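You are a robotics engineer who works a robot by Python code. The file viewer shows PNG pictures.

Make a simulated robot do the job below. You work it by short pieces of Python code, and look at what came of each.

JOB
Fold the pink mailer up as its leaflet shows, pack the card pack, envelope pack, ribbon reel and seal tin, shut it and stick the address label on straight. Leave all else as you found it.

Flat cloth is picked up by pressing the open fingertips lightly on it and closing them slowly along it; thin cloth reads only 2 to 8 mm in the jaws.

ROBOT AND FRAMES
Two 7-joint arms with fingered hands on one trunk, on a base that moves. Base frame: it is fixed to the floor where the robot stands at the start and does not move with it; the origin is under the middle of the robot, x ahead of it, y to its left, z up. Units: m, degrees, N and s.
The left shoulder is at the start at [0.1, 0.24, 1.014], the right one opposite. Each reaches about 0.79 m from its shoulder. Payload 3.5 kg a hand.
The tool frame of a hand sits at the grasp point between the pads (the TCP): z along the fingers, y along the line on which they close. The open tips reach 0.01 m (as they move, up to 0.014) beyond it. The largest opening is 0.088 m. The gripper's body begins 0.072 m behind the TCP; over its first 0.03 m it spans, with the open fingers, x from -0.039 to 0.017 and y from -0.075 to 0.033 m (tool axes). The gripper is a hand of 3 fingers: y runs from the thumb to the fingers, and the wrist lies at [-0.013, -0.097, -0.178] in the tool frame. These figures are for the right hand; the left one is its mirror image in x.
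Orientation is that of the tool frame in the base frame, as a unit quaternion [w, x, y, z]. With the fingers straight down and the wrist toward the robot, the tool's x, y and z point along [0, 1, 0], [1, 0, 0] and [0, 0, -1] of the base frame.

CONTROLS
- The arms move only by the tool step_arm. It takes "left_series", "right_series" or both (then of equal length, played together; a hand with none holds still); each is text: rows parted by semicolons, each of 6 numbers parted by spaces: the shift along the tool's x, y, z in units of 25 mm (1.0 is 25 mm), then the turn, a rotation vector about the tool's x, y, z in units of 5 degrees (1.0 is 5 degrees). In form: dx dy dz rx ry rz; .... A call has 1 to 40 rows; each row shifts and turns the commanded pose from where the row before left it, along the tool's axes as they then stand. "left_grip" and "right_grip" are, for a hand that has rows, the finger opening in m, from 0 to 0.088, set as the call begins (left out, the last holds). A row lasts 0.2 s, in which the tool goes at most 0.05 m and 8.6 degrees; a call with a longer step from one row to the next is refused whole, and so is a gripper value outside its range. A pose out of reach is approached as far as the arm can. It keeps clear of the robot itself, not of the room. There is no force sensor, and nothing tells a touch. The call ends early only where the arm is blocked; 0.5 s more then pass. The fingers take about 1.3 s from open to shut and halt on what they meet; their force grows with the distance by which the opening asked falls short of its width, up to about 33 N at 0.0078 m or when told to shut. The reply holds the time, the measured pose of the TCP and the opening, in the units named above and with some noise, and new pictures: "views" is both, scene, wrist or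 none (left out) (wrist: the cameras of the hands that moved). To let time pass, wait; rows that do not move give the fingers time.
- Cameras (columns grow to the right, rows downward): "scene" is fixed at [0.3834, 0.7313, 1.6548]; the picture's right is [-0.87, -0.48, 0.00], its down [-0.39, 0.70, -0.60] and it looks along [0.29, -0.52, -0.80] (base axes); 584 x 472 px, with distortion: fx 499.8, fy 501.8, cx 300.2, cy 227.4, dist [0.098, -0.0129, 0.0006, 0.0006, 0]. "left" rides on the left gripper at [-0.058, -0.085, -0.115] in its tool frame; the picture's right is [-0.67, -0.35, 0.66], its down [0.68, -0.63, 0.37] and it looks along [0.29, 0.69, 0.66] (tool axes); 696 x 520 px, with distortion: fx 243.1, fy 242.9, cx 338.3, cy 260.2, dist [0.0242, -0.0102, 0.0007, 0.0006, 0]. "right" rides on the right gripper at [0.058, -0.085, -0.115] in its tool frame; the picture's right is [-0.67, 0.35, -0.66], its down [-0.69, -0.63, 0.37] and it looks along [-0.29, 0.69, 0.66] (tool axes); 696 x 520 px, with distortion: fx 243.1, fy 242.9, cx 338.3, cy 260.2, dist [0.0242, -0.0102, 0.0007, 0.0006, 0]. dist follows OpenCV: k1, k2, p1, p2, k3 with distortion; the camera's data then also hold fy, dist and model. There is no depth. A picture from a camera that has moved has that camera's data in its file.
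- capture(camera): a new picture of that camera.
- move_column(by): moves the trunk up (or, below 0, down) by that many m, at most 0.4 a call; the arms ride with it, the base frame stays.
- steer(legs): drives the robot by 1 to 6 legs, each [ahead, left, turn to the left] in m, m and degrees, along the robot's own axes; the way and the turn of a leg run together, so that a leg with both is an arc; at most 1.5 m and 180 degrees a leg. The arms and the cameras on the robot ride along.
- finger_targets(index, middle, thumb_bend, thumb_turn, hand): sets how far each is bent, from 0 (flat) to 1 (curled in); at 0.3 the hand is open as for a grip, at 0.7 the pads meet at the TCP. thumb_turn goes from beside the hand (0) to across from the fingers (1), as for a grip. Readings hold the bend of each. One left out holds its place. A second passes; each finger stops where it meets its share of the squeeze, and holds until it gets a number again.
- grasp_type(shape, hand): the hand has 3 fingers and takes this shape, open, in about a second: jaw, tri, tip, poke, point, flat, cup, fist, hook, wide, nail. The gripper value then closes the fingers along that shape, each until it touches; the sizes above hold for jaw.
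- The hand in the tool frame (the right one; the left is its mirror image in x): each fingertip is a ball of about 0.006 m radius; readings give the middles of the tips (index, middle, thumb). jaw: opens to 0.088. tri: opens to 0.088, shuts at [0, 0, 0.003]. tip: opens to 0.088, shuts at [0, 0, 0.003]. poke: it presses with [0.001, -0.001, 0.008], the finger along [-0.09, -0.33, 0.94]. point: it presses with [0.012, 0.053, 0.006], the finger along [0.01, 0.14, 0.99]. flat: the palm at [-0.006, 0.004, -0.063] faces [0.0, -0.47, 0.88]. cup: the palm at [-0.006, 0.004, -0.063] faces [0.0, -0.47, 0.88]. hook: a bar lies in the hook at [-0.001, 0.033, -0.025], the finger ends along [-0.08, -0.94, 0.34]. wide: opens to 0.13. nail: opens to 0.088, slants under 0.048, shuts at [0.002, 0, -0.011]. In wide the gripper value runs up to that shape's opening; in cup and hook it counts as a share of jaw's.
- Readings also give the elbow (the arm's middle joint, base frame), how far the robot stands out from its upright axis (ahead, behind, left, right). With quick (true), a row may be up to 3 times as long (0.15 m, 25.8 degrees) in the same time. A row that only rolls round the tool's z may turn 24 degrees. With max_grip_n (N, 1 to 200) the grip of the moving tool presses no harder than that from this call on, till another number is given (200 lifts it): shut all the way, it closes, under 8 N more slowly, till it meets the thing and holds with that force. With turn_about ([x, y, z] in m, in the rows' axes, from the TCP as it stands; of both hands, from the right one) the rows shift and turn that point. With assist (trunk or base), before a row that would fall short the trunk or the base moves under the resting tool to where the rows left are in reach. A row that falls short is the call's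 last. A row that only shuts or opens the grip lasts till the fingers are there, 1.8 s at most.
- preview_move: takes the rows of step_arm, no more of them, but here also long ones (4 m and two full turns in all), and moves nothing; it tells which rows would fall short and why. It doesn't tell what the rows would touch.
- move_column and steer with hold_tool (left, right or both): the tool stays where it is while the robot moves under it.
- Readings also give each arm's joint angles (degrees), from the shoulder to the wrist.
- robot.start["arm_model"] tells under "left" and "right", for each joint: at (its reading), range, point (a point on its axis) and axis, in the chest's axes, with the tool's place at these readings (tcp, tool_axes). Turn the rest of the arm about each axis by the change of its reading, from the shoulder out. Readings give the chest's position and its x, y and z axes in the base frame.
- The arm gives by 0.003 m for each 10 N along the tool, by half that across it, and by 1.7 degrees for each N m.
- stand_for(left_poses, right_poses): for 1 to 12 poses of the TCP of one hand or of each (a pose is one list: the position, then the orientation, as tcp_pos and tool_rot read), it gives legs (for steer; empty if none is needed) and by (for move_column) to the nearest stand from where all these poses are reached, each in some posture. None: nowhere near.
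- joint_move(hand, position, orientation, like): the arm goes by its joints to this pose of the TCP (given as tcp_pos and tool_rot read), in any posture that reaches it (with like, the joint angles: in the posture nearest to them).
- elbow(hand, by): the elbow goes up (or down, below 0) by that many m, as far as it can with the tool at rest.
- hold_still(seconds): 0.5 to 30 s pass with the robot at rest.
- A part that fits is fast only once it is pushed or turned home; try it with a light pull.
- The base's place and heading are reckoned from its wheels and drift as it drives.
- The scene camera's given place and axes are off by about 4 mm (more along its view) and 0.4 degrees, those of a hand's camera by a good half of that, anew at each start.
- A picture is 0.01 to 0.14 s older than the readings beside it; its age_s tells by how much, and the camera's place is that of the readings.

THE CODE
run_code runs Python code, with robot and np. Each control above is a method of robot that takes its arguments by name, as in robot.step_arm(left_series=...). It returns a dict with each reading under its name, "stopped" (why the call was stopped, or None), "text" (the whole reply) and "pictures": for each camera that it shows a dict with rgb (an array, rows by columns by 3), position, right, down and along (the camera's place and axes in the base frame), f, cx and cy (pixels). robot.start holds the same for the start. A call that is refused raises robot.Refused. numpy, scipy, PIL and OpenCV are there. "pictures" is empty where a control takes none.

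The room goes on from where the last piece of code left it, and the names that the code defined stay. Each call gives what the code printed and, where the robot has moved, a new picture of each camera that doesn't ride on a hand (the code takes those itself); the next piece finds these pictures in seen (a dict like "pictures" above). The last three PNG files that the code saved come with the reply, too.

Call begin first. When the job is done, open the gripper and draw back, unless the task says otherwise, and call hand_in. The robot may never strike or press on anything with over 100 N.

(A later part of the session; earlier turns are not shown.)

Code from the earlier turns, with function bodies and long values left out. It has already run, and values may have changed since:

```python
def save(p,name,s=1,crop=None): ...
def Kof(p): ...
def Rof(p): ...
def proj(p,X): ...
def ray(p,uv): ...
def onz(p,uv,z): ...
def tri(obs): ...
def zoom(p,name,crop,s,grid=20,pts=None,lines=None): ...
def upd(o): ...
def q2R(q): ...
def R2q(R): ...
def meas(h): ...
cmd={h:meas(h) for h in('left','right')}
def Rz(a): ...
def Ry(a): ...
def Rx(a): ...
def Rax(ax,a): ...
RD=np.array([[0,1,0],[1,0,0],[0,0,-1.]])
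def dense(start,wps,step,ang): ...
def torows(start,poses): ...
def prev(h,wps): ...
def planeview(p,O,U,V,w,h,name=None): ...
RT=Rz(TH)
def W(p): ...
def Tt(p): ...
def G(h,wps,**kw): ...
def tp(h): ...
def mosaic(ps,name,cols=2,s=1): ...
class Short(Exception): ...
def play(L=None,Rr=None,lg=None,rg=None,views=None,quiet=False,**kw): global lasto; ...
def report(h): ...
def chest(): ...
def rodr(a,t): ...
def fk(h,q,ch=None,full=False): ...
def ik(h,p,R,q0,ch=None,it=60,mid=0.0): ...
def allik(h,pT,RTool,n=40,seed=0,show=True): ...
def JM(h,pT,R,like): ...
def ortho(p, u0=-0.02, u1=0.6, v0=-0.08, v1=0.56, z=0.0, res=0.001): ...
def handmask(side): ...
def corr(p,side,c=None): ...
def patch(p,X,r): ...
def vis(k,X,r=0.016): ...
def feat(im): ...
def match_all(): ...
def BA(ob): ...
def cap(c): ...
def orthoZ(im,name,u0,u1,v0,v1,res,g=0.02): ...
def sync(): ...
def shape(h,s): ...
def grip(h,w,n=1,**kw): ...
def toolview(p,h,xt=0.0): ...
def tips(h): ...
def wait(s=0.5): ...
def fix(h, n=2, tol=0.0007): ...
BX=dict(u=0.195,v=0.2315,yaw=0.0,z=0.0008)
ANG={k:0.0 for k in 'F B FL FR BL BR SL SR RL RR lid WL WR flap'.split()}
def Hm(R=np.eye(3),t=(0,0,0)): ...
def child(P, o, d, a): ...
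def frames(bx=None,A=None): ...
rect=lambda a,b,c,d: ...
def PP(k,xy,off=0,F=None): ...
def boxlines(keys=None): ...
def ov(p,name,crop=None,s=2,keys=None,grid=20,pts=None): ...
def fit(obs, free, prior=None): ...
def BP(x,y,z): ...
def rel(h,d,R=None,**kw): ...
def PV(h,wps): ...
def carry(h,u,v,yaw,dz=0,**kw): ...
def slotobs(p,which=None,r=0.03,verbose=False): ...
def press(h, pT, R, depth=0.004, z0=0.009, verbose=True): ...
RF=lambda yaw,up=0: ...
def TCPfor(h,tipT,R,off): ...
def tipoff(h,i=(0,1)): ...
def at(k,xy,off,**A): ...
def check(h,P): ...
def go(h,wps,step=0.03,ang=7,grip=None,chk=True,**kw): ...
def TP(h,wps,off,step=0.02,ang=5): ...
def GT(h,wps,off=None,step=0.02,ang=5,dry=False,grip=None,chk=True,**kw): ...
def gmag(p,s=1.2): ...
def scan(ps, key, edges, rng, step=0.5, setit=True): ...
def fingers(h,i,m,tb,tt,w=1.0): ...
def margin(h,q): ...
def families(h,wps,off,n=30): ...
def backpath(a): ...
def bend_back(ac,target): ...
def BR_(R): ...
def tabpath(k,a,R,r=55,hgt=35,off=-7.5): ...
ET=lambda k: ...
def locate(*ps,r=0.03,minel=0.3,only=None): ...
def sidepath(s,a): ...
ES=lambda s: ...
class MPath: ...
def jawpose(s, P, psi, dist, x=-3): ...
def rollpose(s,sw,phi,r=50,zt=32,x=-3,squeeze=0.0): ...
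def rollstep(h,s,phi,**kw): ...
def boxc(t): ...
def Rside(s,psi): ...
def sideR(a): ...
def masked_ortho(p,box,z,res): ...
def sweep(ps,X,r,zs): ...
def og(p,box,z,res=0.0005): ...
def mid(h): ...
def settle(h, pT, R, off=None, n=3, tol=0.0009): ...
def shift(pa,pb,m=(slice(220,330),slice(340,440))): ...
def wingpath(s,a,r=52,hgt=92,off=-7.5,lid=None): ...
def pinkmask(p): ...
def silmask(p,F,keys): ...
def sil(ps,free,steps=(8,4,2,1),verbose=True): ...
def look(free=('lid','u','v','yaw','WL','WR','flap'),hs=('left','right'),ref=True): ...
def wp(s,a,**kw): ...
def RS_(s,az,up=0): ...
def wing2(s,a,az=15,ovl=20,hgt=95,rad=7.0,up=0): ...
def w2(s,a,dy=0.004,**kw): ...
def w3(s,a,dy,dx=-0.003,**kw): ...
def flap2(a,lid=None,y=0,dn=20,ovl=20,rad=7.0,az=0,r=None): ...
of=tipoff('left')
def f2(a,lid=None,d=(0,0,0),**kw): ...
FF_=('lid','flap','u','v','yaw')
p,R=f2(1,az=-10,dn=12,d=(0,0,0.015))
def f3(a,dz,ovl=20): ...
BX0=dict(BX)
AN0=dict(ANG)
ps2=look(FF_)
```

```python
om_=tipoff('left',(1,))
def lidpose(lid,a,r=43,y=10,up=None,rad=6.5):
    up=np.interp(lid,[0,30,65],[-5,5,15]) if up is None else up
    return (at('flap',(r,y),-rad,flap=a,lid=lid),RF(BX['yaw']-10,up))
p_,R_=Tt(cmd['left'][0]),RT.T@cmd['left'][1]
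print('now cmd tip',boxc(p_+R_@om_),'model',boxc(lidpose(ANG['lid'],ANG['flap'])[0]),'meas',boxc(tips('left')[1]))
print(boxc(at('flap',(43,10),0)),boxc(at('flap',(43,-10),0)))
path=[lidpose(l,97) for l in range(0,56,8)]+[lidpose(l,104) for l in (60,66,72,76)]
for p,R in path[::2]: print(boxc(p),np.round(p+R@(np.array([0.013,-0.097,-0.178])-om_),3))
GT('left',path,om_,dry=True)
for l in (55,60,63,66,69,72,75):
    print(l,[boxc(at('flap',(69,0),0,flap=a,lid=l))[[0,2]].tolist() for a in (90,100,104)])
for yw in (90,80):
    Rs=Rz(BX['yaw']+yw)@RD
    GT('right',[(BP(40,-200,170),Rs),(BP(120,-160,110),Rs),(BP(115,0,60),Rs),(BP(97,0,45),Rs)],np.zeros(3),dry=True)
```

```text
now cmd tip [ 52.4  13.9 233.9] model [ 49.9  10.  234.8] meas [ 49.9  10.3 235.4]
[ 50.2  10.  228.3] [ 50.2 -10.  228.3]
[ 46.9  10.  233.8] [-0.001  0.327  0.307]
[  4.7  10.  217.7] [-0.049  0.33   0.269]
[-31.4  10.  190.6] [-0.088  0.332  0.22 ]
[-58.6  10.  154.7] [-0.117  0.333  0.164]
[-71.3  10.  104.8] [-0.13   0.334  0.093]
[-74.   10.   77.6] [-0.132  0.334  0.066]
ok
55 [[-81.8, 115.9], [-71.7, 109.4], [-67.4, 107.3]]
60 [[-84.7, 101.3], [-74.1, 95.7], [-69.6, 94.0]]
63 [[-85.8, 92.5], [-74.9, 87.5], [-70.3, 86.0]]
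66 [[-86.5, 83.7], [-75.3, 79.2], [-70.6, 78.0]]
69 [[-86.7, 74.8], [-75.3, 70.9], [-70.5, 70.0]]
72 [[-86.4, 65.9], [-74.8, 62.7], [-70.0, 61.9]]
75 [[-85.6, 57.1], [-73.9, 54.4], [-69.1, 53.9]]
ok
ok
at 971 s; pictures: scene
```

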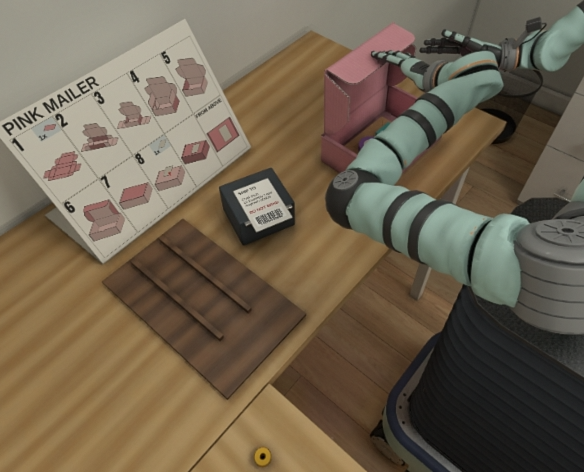

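```python
BX0=dict(BX);AN0=dict(ANG)
def lp(lid,a,d=(0.002,0.0035,-0.001),**kw):
    b,n=dict(BX),dict(ANG);BX.update(BX0);ANG.update(AN0);p,R=lidpose(lid,a,**kw);BX.update(b);ANG.update(n);return p+np.array(d),R
GT('left',[lp(l,97) for l in range(2,31,4)],om_,step=0.006,ang=3)
ANG['lid']=30
ps2=look(FF_)
print(boxc(tips('left')), boxc(at('flap',(69,0),0)))
ov(ps2[0],'o.png',s=1.5);ov(ps2[1],'o2.png',s=1.5)
```

```text
left T [0.0857 0.2846 0.1283] err mm [-3.9 -0.5 -0.2] rot err [ 0.2 -0.7 -0.1] w 0.0 q [  66   11  -78  115   33 -128  130]
sil {'lid': 30, 'flap': 96.6, 'u': 181.4, 'v': 267.1, 'yaw': -2.1}
{'lid': 30.4, 'flap': 98.6, 'u': 181.1, 'v': 267.1, 'yaw': -2.2} n 621 inl 0.83
[[-43.   -5.9 188. ]
 [-31.2   9.9 190.8]
 [-84.3 -22.2 188.1]] [-44.7  -0.  172. ]
at 975 s; pictures: scene, o.png, o2.png
```

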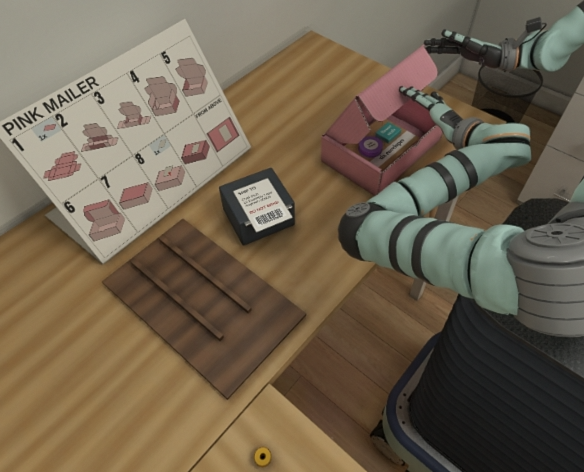

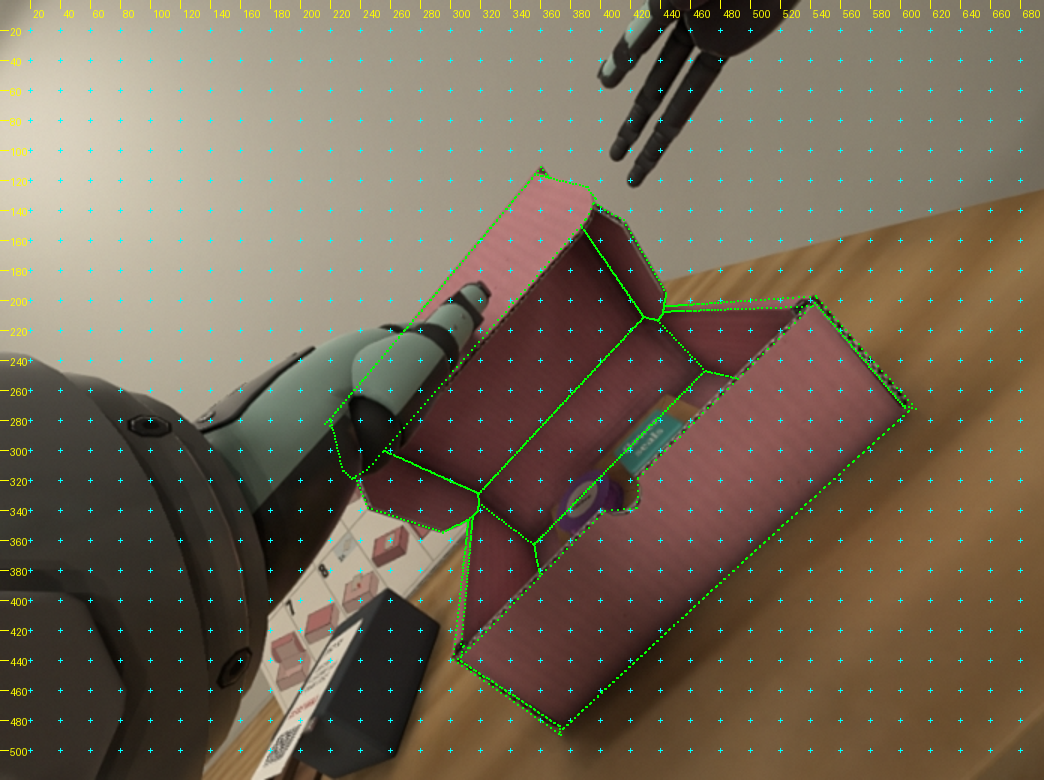

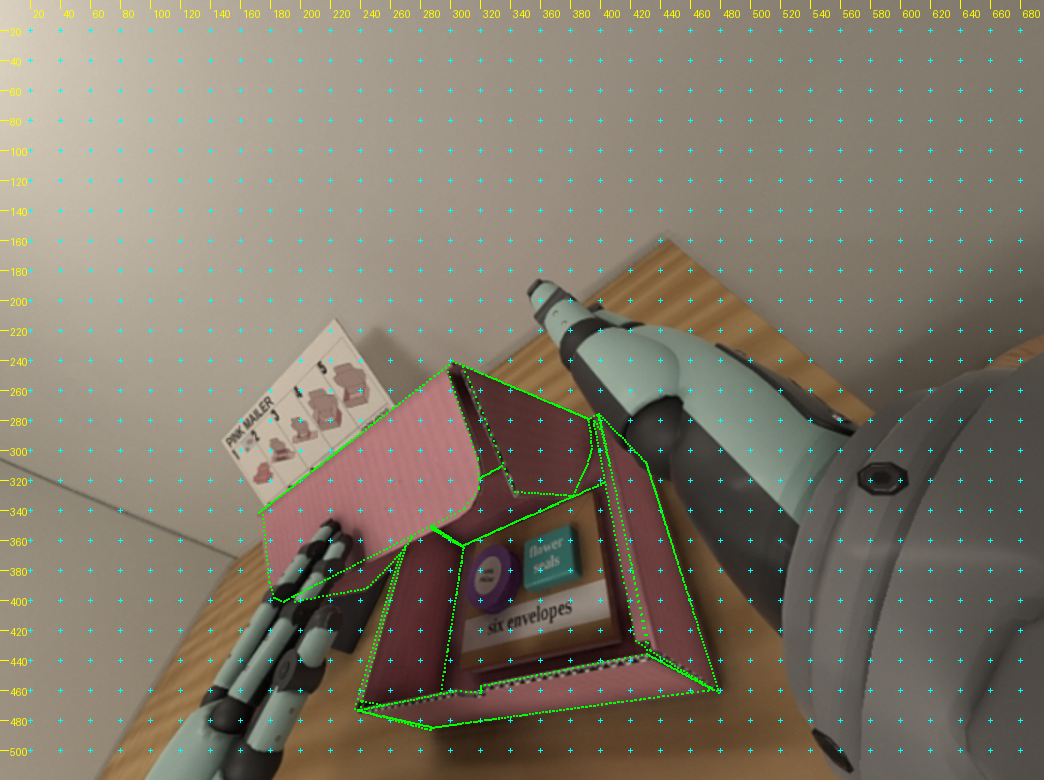

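```python
GT('left',[lp(l,97) for l in range(34,56,3)],om_,step=0.006,ang=3)
ANG['lid']=55
ps2=look(FF_)
refine(ps2,['lid','flap','u','v','yaw','B','F'],radii=(4,3))
print(boxc(tips('left')), boxc(at('flap',(69,0),0)))
ov(ps2[0],'o.png',s=1.5);ov(ps2[1],'o2.png',s=1.5)
```

```text
left T [0.0546 0.2846 0.064 ] err mm [-3.5 -0.3  1. ] rot err [ 0.5 -0.5 -0.3] w 0.0 q [  60    9  -92  109   18 -128  139]
sil {'lid': 56, 'flap': 96.6, 'u': 181.1, 'v': 266.1, 'yaw': -2.6}
{'lid': 56.3, 'flap': 97.1, 'u': 180.7, 'v': 266.3, 'yaw': -2.4} n 464 inl 0.86
{'lid': 56.8, 'flap': 97.0, 'u': 180.3, 'v': 266.2, 'yaw': -2.4, 'B': 87.0, 'F': 89.1} n 463 inl 0.87
[[ -81.4   -6.4  132.7]
 [ -69.    10.1  133.1]
 [-122.1  -22.   125.3]] [-75.2  -0.  107.2]
at 978 s; pictures: scene, o.png, o2.png
```

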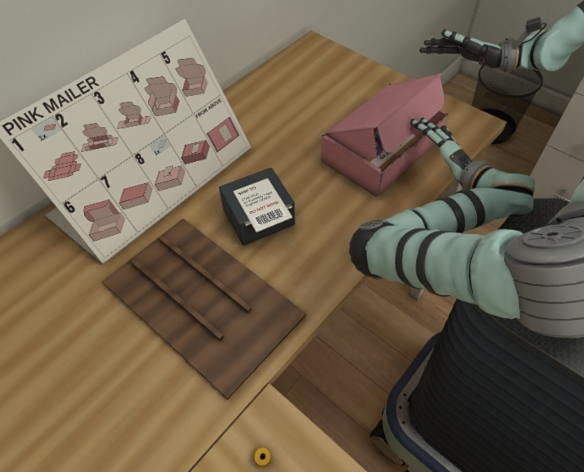

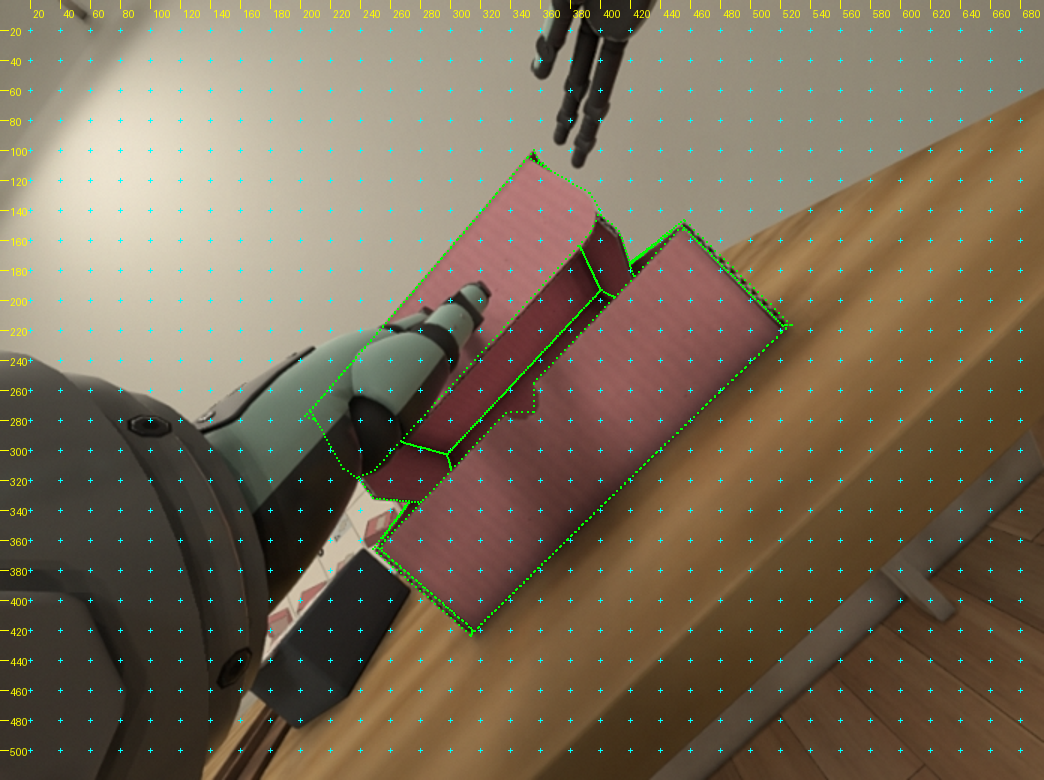

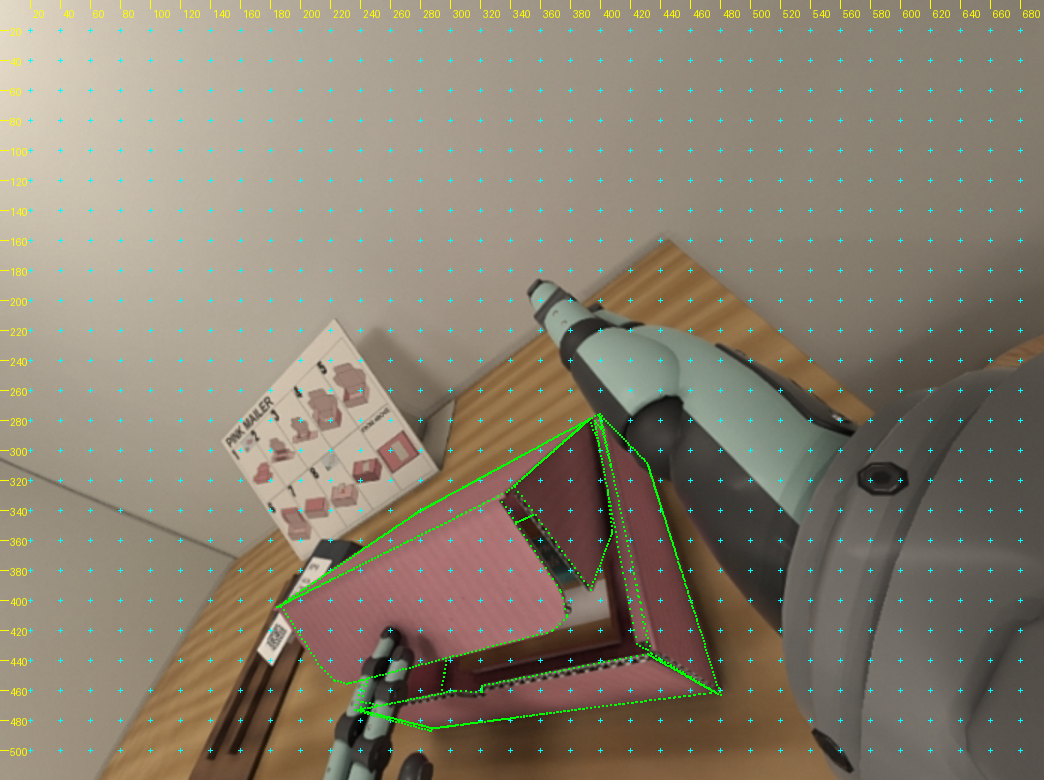

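```python
GT('left',[lp(57,100),lp(59,103),lp(61,104),lp(63,104)],om_,step=0.004,ang=3)
ANG['lid']=64;ANG['flap']=103
ps2=look(FF_)
refine(ps2,['lid','flap','u','v','yaw','B','F'],radii=(4,3))
print(boxc(tips('left')), boxc(at('flap',(69,0),0)), boxc(at('F',(74.5,0),0)))
ov(ps2[0],'o.png',(150,60,550,440),s=2.5);ov(ps2[1],'o2.png',(160,240,500,510),s=3.5)
ps=robot.capture(camera='scene')['pictures']['scene'];zoom(ps,'s.png',(310,70,470,210),6,grid=0)
```

```text
left T [0.0565 0.2836 0.0371] err mm [-2.1 -0.8  0.3] rot err [ 0.5 -0.4 -0.3] w 0.0 q [  60    8  -96  104   14 -126  143]
sil {'lid': 63, 'flap': 93, 'u': 191.3, 'v': 266.2, 'yaw': -3.2}
{'lid': 63.1, 'flap': 93.6, 'u': 190.9, 'v': 266.6, 'yaw': -2.9} n 387 inl 0.84
{'lid': 63.2, 'flap': 93.9, 'u': 190.6, 'v': 266.8, 'yaw': -2.8, 'B': 86.9, 'F': 89.4} n 382 inl 0.83
[[ -92.2   -8.4  107.6]
 [ -80.1    9.4  109.2]
 [-132.4  -24.4   98.8]] [-81.1  -0.   90.8] [-80.3   0.   75.3]
at 980 s; pictures: scene, o.png, o2.png, s.png
```

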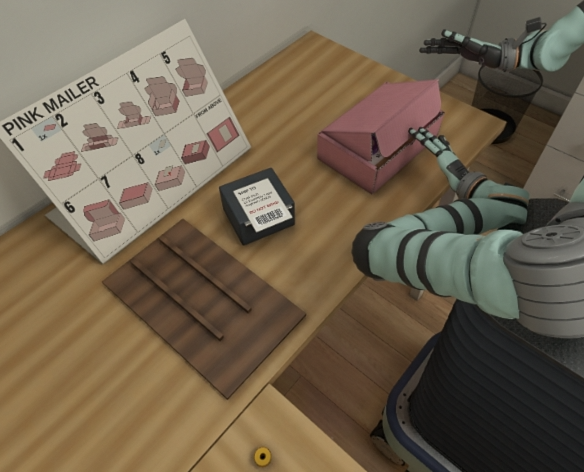

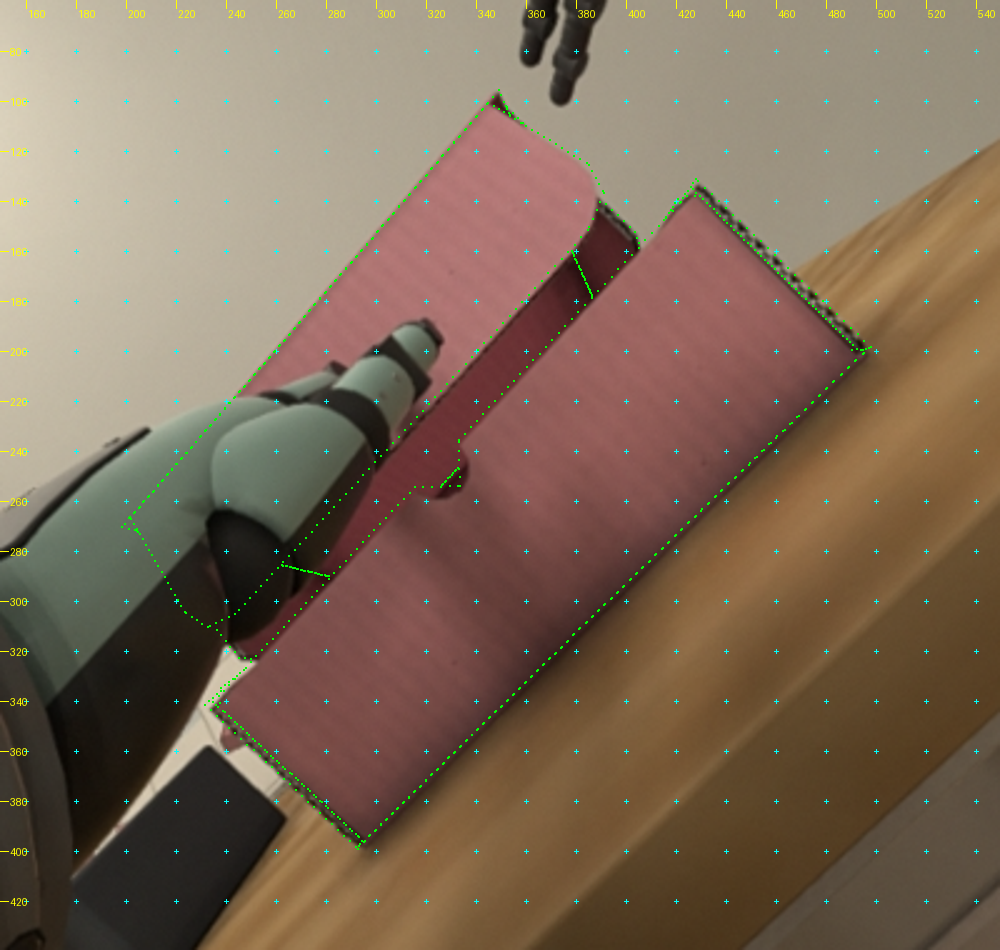

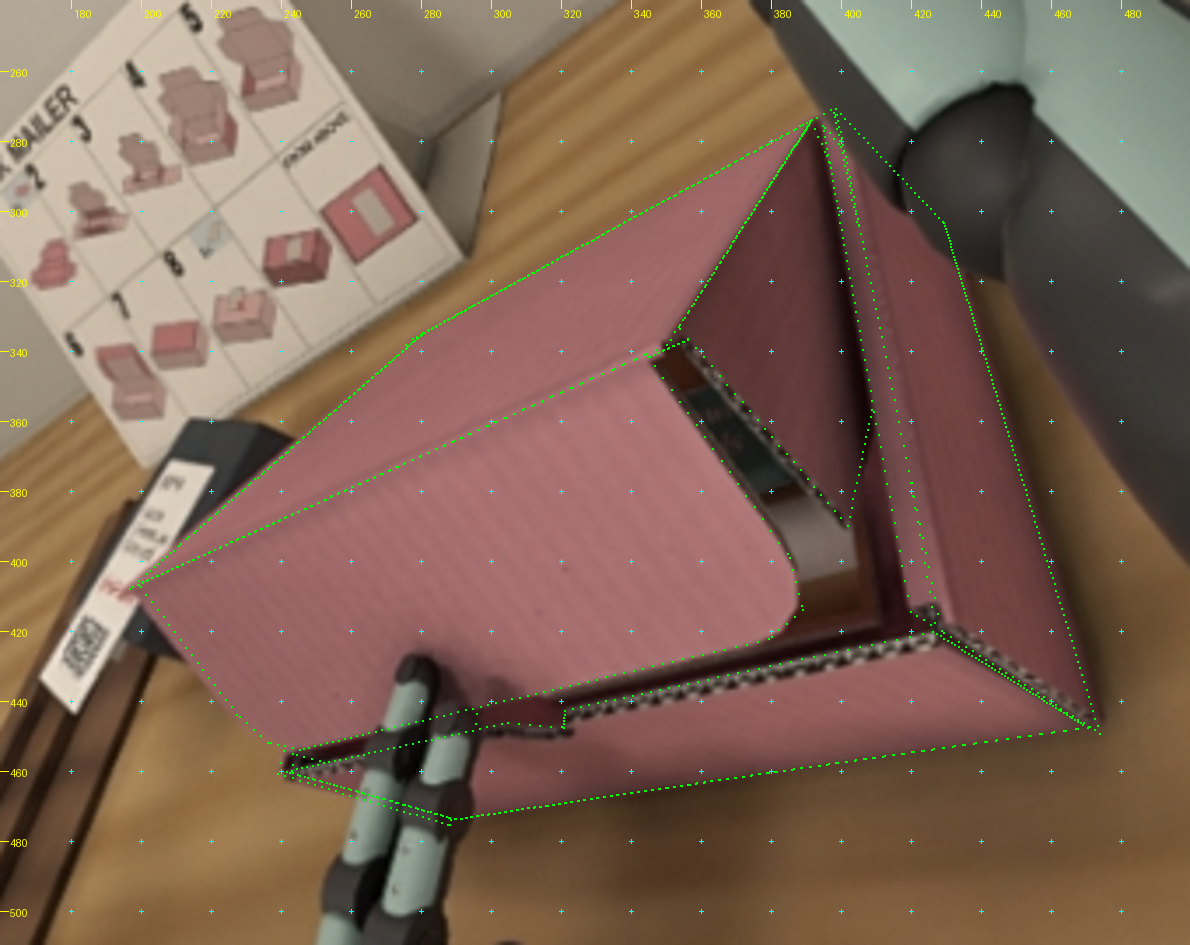

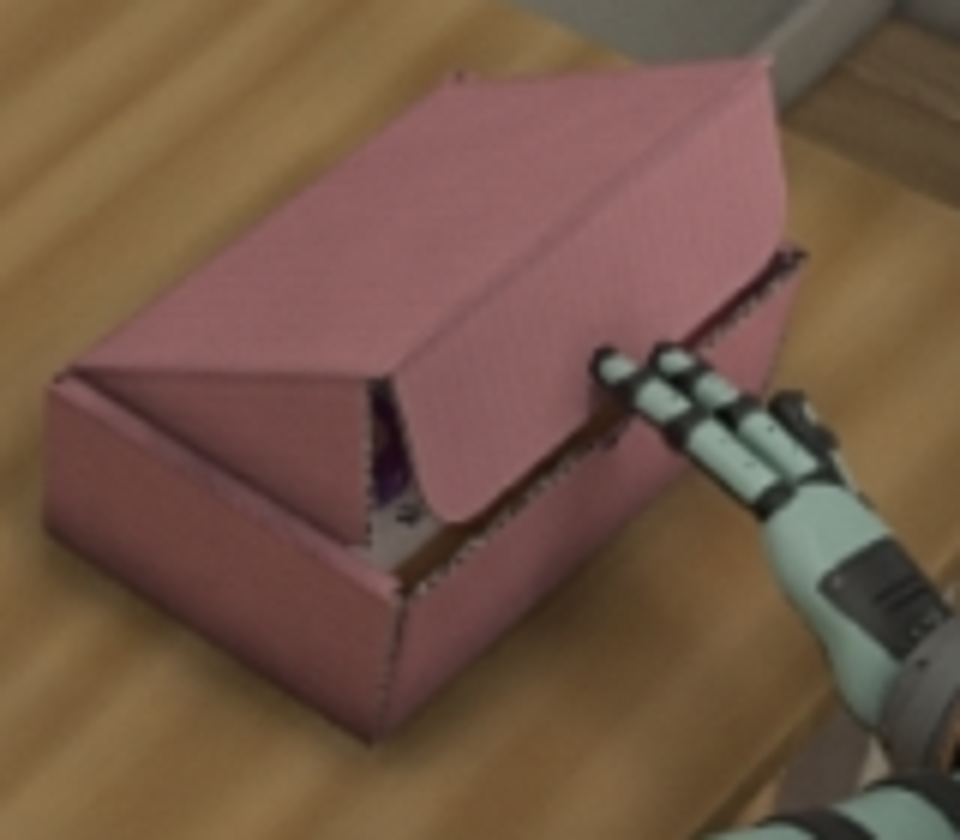

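```python
Rs=Rz(BX['yaw']+86)@RD
p_,R_=Tt(cmd['right'][0]),RT.T@cmd['right'][1]
G('right',[(p_+[0.0,-0.04,0.02],R_)],step=0.015,quiet=True)
shape('right','jaw')
wps=[(BP(40,-200,170),Rs),(BP(110,-140,130),Rs),(BP(112,0,110),Rs),(BP(112,0,50),Rs),(BP(99,0,48),Rs)]
if GT('right',wps,np.zeros(3),dry=True):
    G('right',wps[:3],step=0.016,ang=4)
    pr=cap('right');pl=cap('left');mosaic([pl,pr],'m.png')
```

```text
jaw [0.3, 0.29, 0.33, 0.9] [[0.0056, 0.0503, 0.0021], [-0.0087, 0.0511, 0.0027], [0.0066, -0.0448, 0.0028]]
ok
right T [0.302  0.2567 0.112 ] err mm [-0.5 -4.7  2. ] rot err [ 0.3  0.1 -0. ] w 0.0803 q [ 100   37 -118   46  -28   66   77]
at 994 s; pictures: scene, m.png
```

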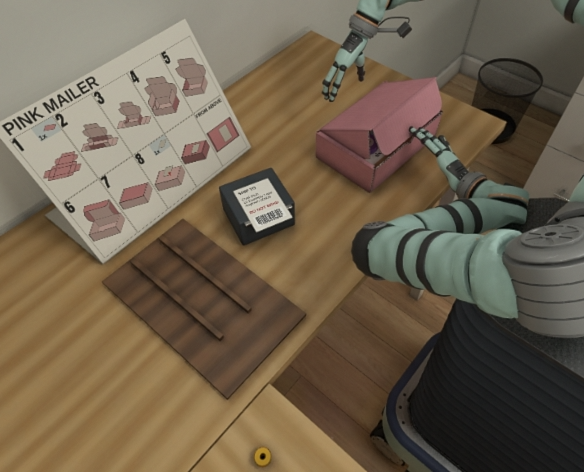

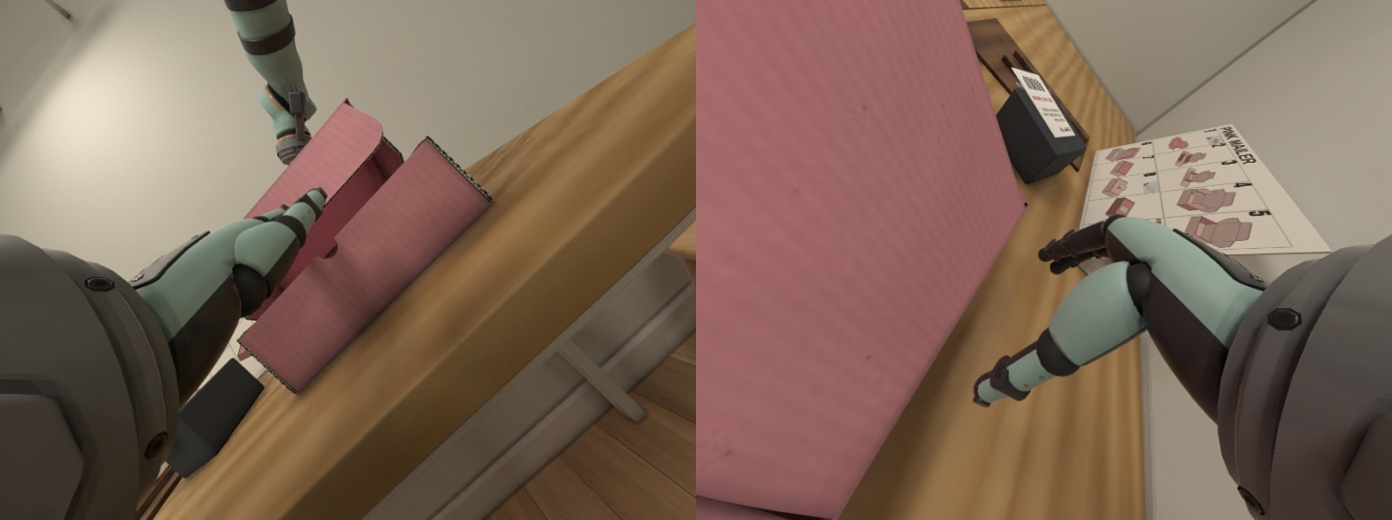

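```python
Rs=Rz(BX['yaw']+90)@RD
G('right',[(BP(110,4,52),Rs)],step=0.012)
print(boxc(tips('right')))
G('right',[(BP(100,4,50),Rs)],step=0.004)
print(boxc(tips('right')))
ps2=[cap('left'),cap('right')]
refine(ps2,['lid','flap','u','v','yaw'],radii=(6,4,3))
print(boxc(tips('right')),boxc(tips('left')),boxc(at('flap',(69,0),0)))
ov(ps2[0],'o.png',s=1.5);ov(ps2[1],'o2.png',s=1.5)
```

```text
right T [0.3004 0.2618 0.0531] err mm [-0.3 -3.7  1.1] rot err [0.6 0.  0. ] w 0.0803 q [  92   31 -116   35  -30   70   68]
[[104.3  50.6  51.5]
 [118.2  50.   50.6]
 [109.7 -49.7  51.5]]
right T [0.2917 0.2619 0.051 ] err mm [ 1.  -4.1  1. ] rot err [ 0.5  0.  -0.2] w 0.0803 q [  93   34 -116   43  -29   66   71]
[[ 96.8  49.3  48.9]
 [109.7  49.7  48.4]
 [100.8 -50.   49.5]]
{'lid': 62.1, 'flap': 92.6, 'u': 195.3, 'v': 265.6, 'yaw': -3.6} n 175 inl 0.90
[[ 91.3  51.7  48.9]
 [104.2  52.2  48.4]
 [ 96.8 -47.6  49.5]] [[ -96.7   -9.1  106.3]
 [ -84.8    9.4  109.1]
 [-136.7  -25.7   97.5]] [-82.1  -0.   94.7]
at 1000 s; pictures: scene, o.png, o2.png
```

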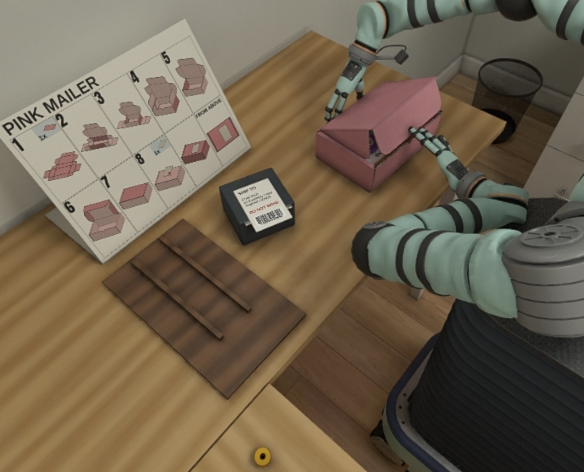

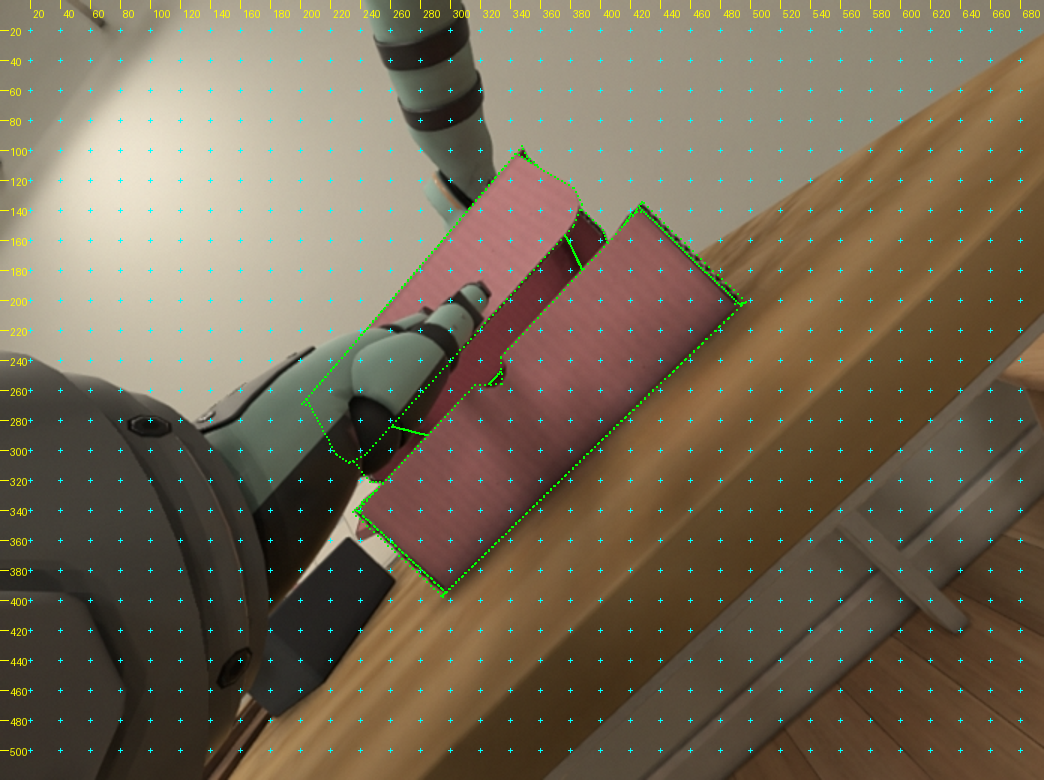

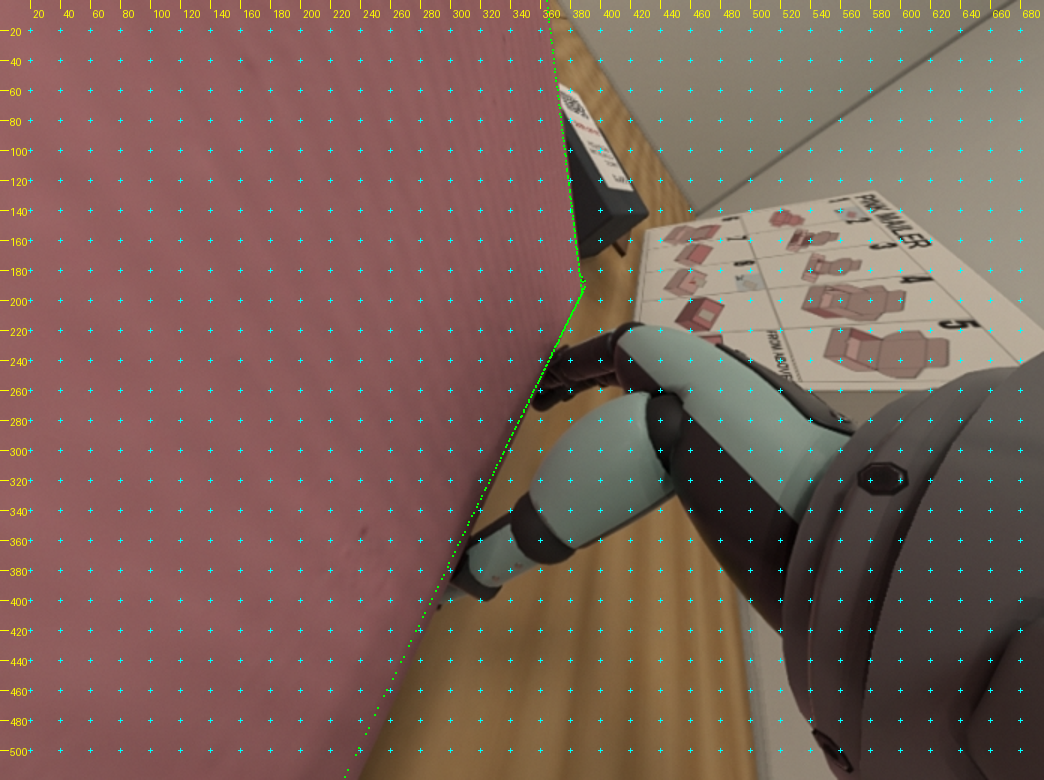

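```python
Q=Rz(BX['yaw'])
rel('right',Q@np.array([-0.002,0,0]),quiet=True)
p_,R_=Tt(cmd['left'][0]),RT.T@cmd['left'][1]
G('left',[(p_+Q@np.array([0.008,0,-0.003]),R_),(p_+Q@np.array([0.011,0,-0.010]),R_)],step=0.004)
ANG['flap']=102;ANG['lid']=63
ps2=[cap('left'),cap('right')]
sil(ps2,['lid','flap','u'])
refine(ps2,['lid','flap','u','v','yaw'],radii=(6,4,3))
print(boxc(tips('right')),boxc(tips('left')),boxc(at('flap',(69,0),0)))
ov(ps2[0],'o.png',(150,60,550,440),s=2.5)
ps=robot.capture(camera='scene')['pictures']['scene'];zoom(ps,'s.png',(310,70,470,210),6,grid=0)
```

```text
left T [0.0669 0.2828 0.0277] err mm [-2.7 -0.8  0.9] rot err [ 0.4 -0.6 -0.2] w 0.0 q [  61    8  -98  102   13 -123  144]
sil {'lid': 63, 'flap': 118, 'u': 198.3}
{'lid': 63.7, 'flap': 109.3, 'u': 195.8, 'v': 266.8, 'yaw': -2.2} n 174 inl 0.90
[[ 87.4  38.2  46.4]
 [101.2  47.7  47.5]
 [ 91.4 -51.8  48.8]] [[ -87.2   -7.9   98.3]
 [ -74.4    9.4  100.4]
 [-127.6  -23.6   89.4]] [-63.6   0.   83.8]
at 1007 s; pictures: scene, o.png, s.png
```

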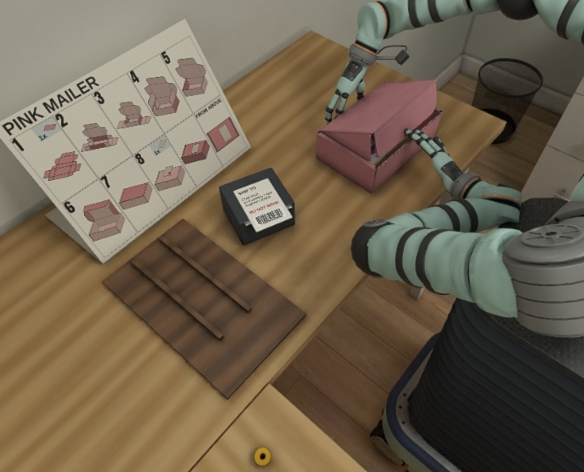

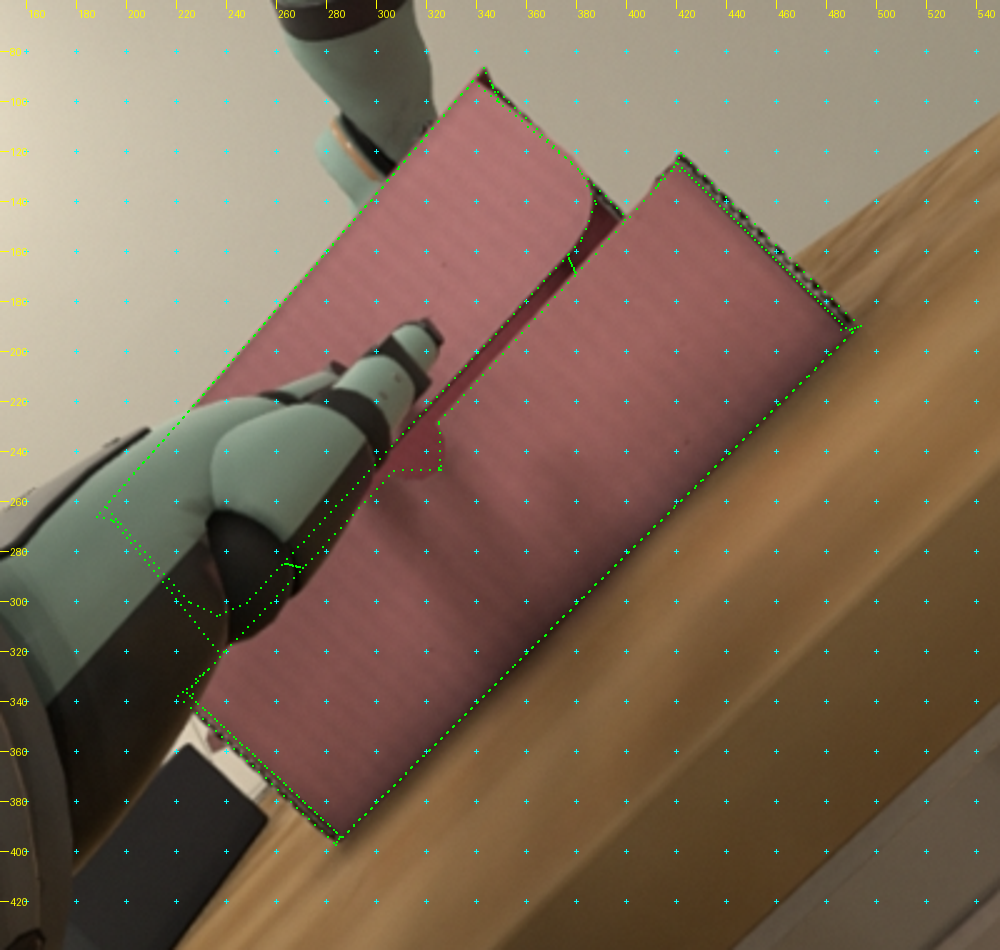

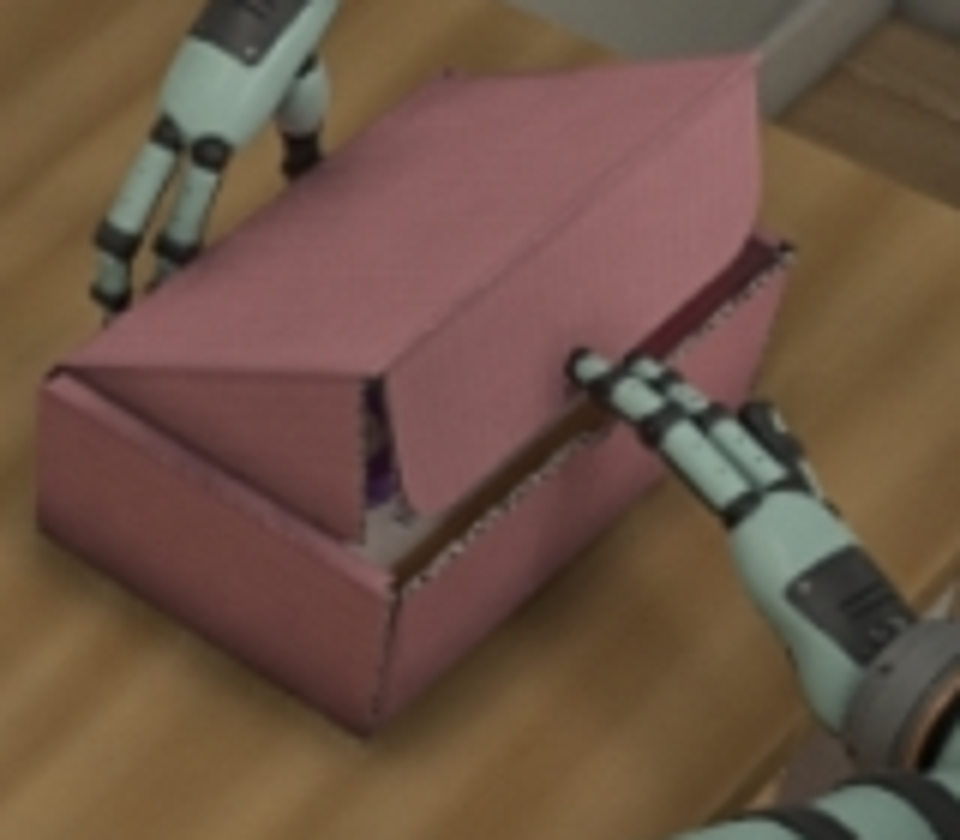

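```python
p_,R_=Tt(cmd['left'][0]),RT.T@cmd['left'][1]
G('left',[(p_+Q@np.array([-0.003,0,-0.008]),R_),(p_+Q@np.array([-0.005,0,-0.017]),R_)],step=0.005)
ANG['flap']=104;ANG['lid']=70
ps2=[cap('left'),cap('right')]
sil(ps2,['lid','u'])
refine(ps2,['lid','u','v','yaw'],radii=(6,4,3))
print(boxc(tips('right')),boxc(tips('left')),boxc(at('flap',(69,0),0)))
ov(ps2[0],'o.png',(150,60,550,440),s=2.5)
ps=robot.capture(camera='scene')['pictures']['scene'];zoom(ps,'s.png',(310,70,470,210),6,grid=0)
```

```text
left T [0.0612 0.2832 0.0077] err mm [-3.4 -0.8 -2.1] rot err [ 0.4 -0.3 -0.3] w 0.0 q [  59    7  -99   98   11 -122  145]
sil {'lid': 69, 'u': 195.8}
{'lid': 69.5, 'u': 195.8, 'v': 265.8, 'yaw': -2.0} n 145 inl 0.76
[[ 88.1  38.   45.7]
 [101.4  48.5  47.5]
 [ 91.2 -51.1  48.8]] [[ -92.8   -6.4   78.2]
 [ -79.8   10.9   81.6]
 [-133.2  -21.9   69.5]] [-70.   -0.   69.6]
at 1013 s; pictures: scene, o.png, s.png
```

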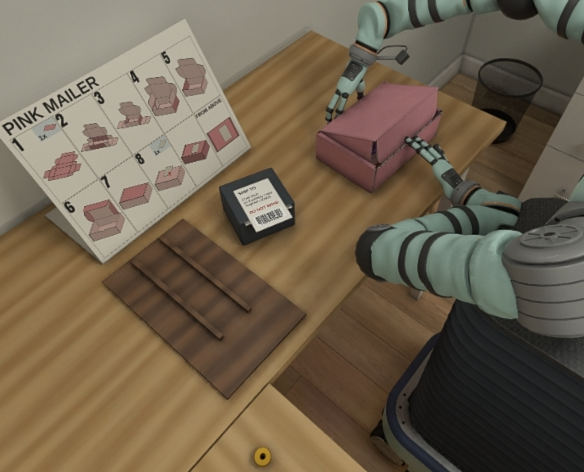

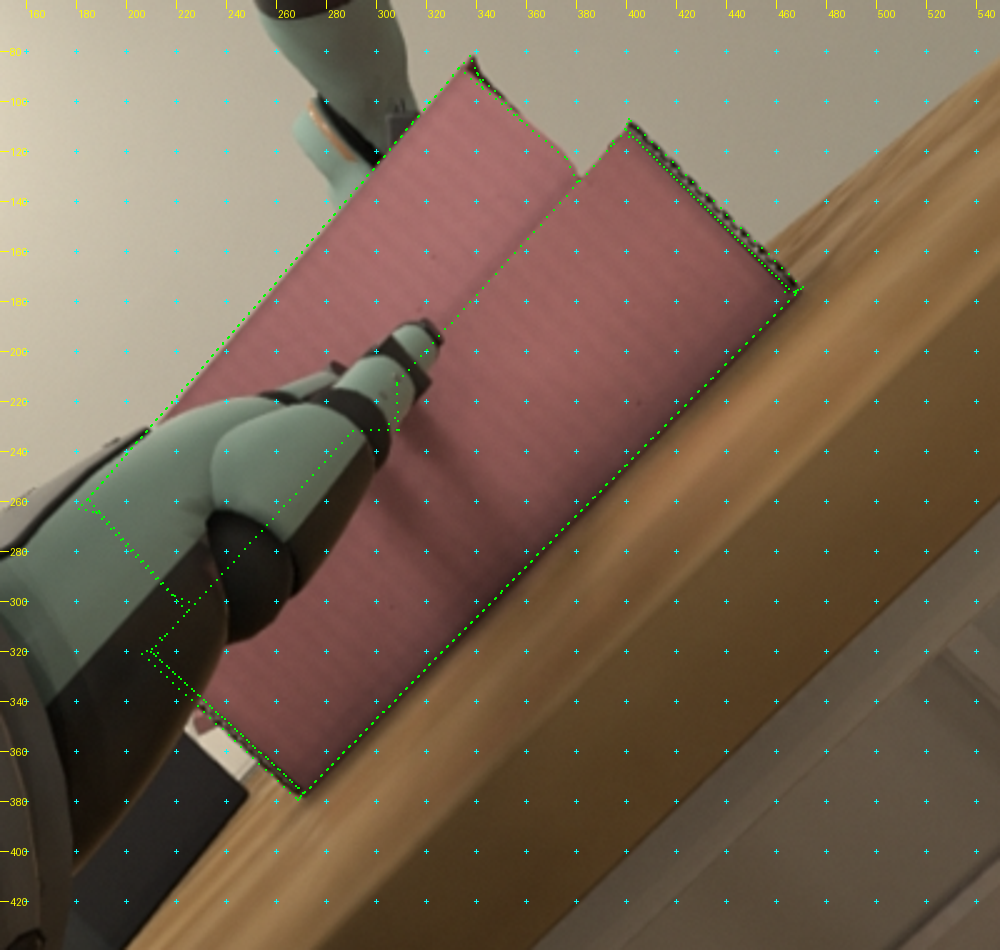

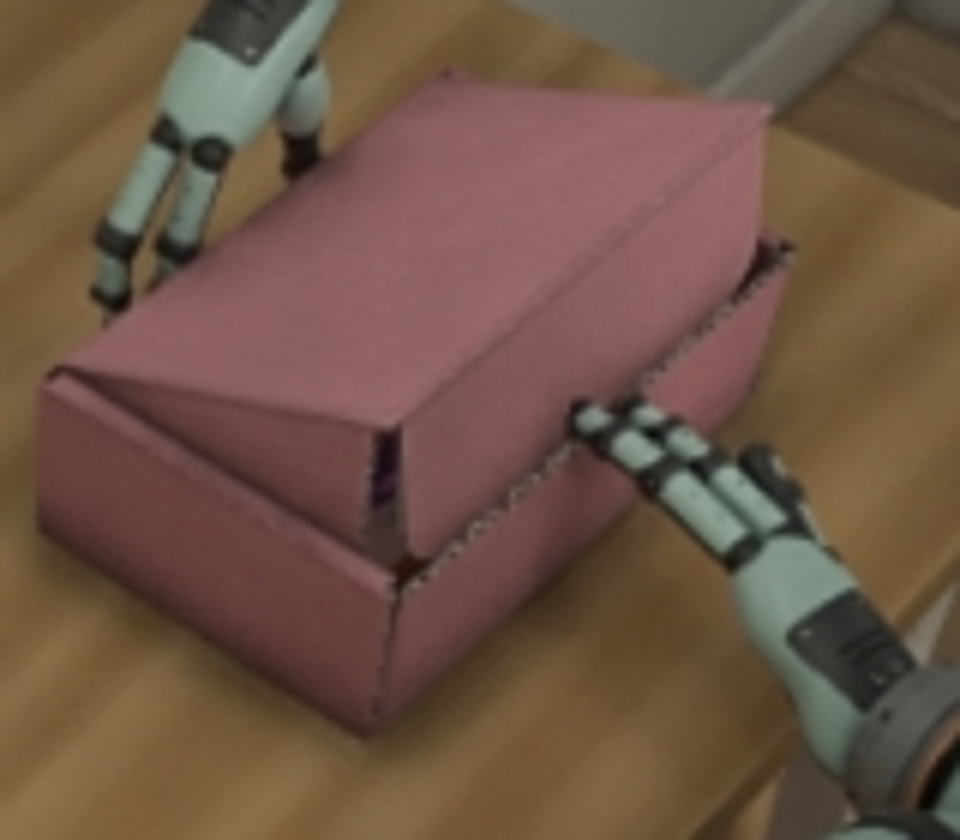

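```python
Rs=Rz(BX['yaw']+90)@RD
G('right',[(BP(103,4,60),Rs),(BP(103,4,112),Rs),(BP(50,4,140),Rs),(BP(-18,4,148),Rs),(BP(-20,4,134),Rs)],step=0.022)
G('right',[(BP(-22,4,120),Rs)],step=0.007)
ANG['lid']=73
ps2=[cap('left'),cap('right')]
sil(ps2,['lid','u'])
refine(ps2,['lid','u','v','yaw'],radii=(6,4,3))
print(boxc(tips('right')),boxc(tips('left')),boxc(at('flap',(69,0),0)))
ov(ps2[0],'o.png',(150,60,550,440),s=2.5)
ps=robot.capture(camera='scene')['pictures']['scene'];zoom(ps,'s.png',(310,70,470,210),6,grid=0)
```

```text
right T [0.1752 0.2654 0.1362] err mm [-0.8 -5.1  2.2] rot err [ 0.1 -0.2 -0.1] w 0.0798 q [ 112   57 -122   94  -31   41   92]
right T [0.1719 0.2666 0.1221] err mm [-2.1 -3.9  2.1] rot err [ 0.2 -0.2 -0.1] w 0.0798 q [ 111   57 -122   94  -30   40   92]
sil {'lid': 73, 'u': 195.8}
{'lid': 73.4, 'u': 195.6, 'v': 266.0, 'yaw': -1.9} n 292 inl 0.76
[[-28.7  49.7 120.4]
 [-15.3  49.5 119.4]
 [-23.3 -50.8 121.8]] [[ -92.9   -7.    78.3]
 [ -79.9    9.6   80.2]
 [-133.4  -22.4   69.5]] [-69.2   0.   59.2]
at 1022 s; pictures: scene, o.png, s.png
```

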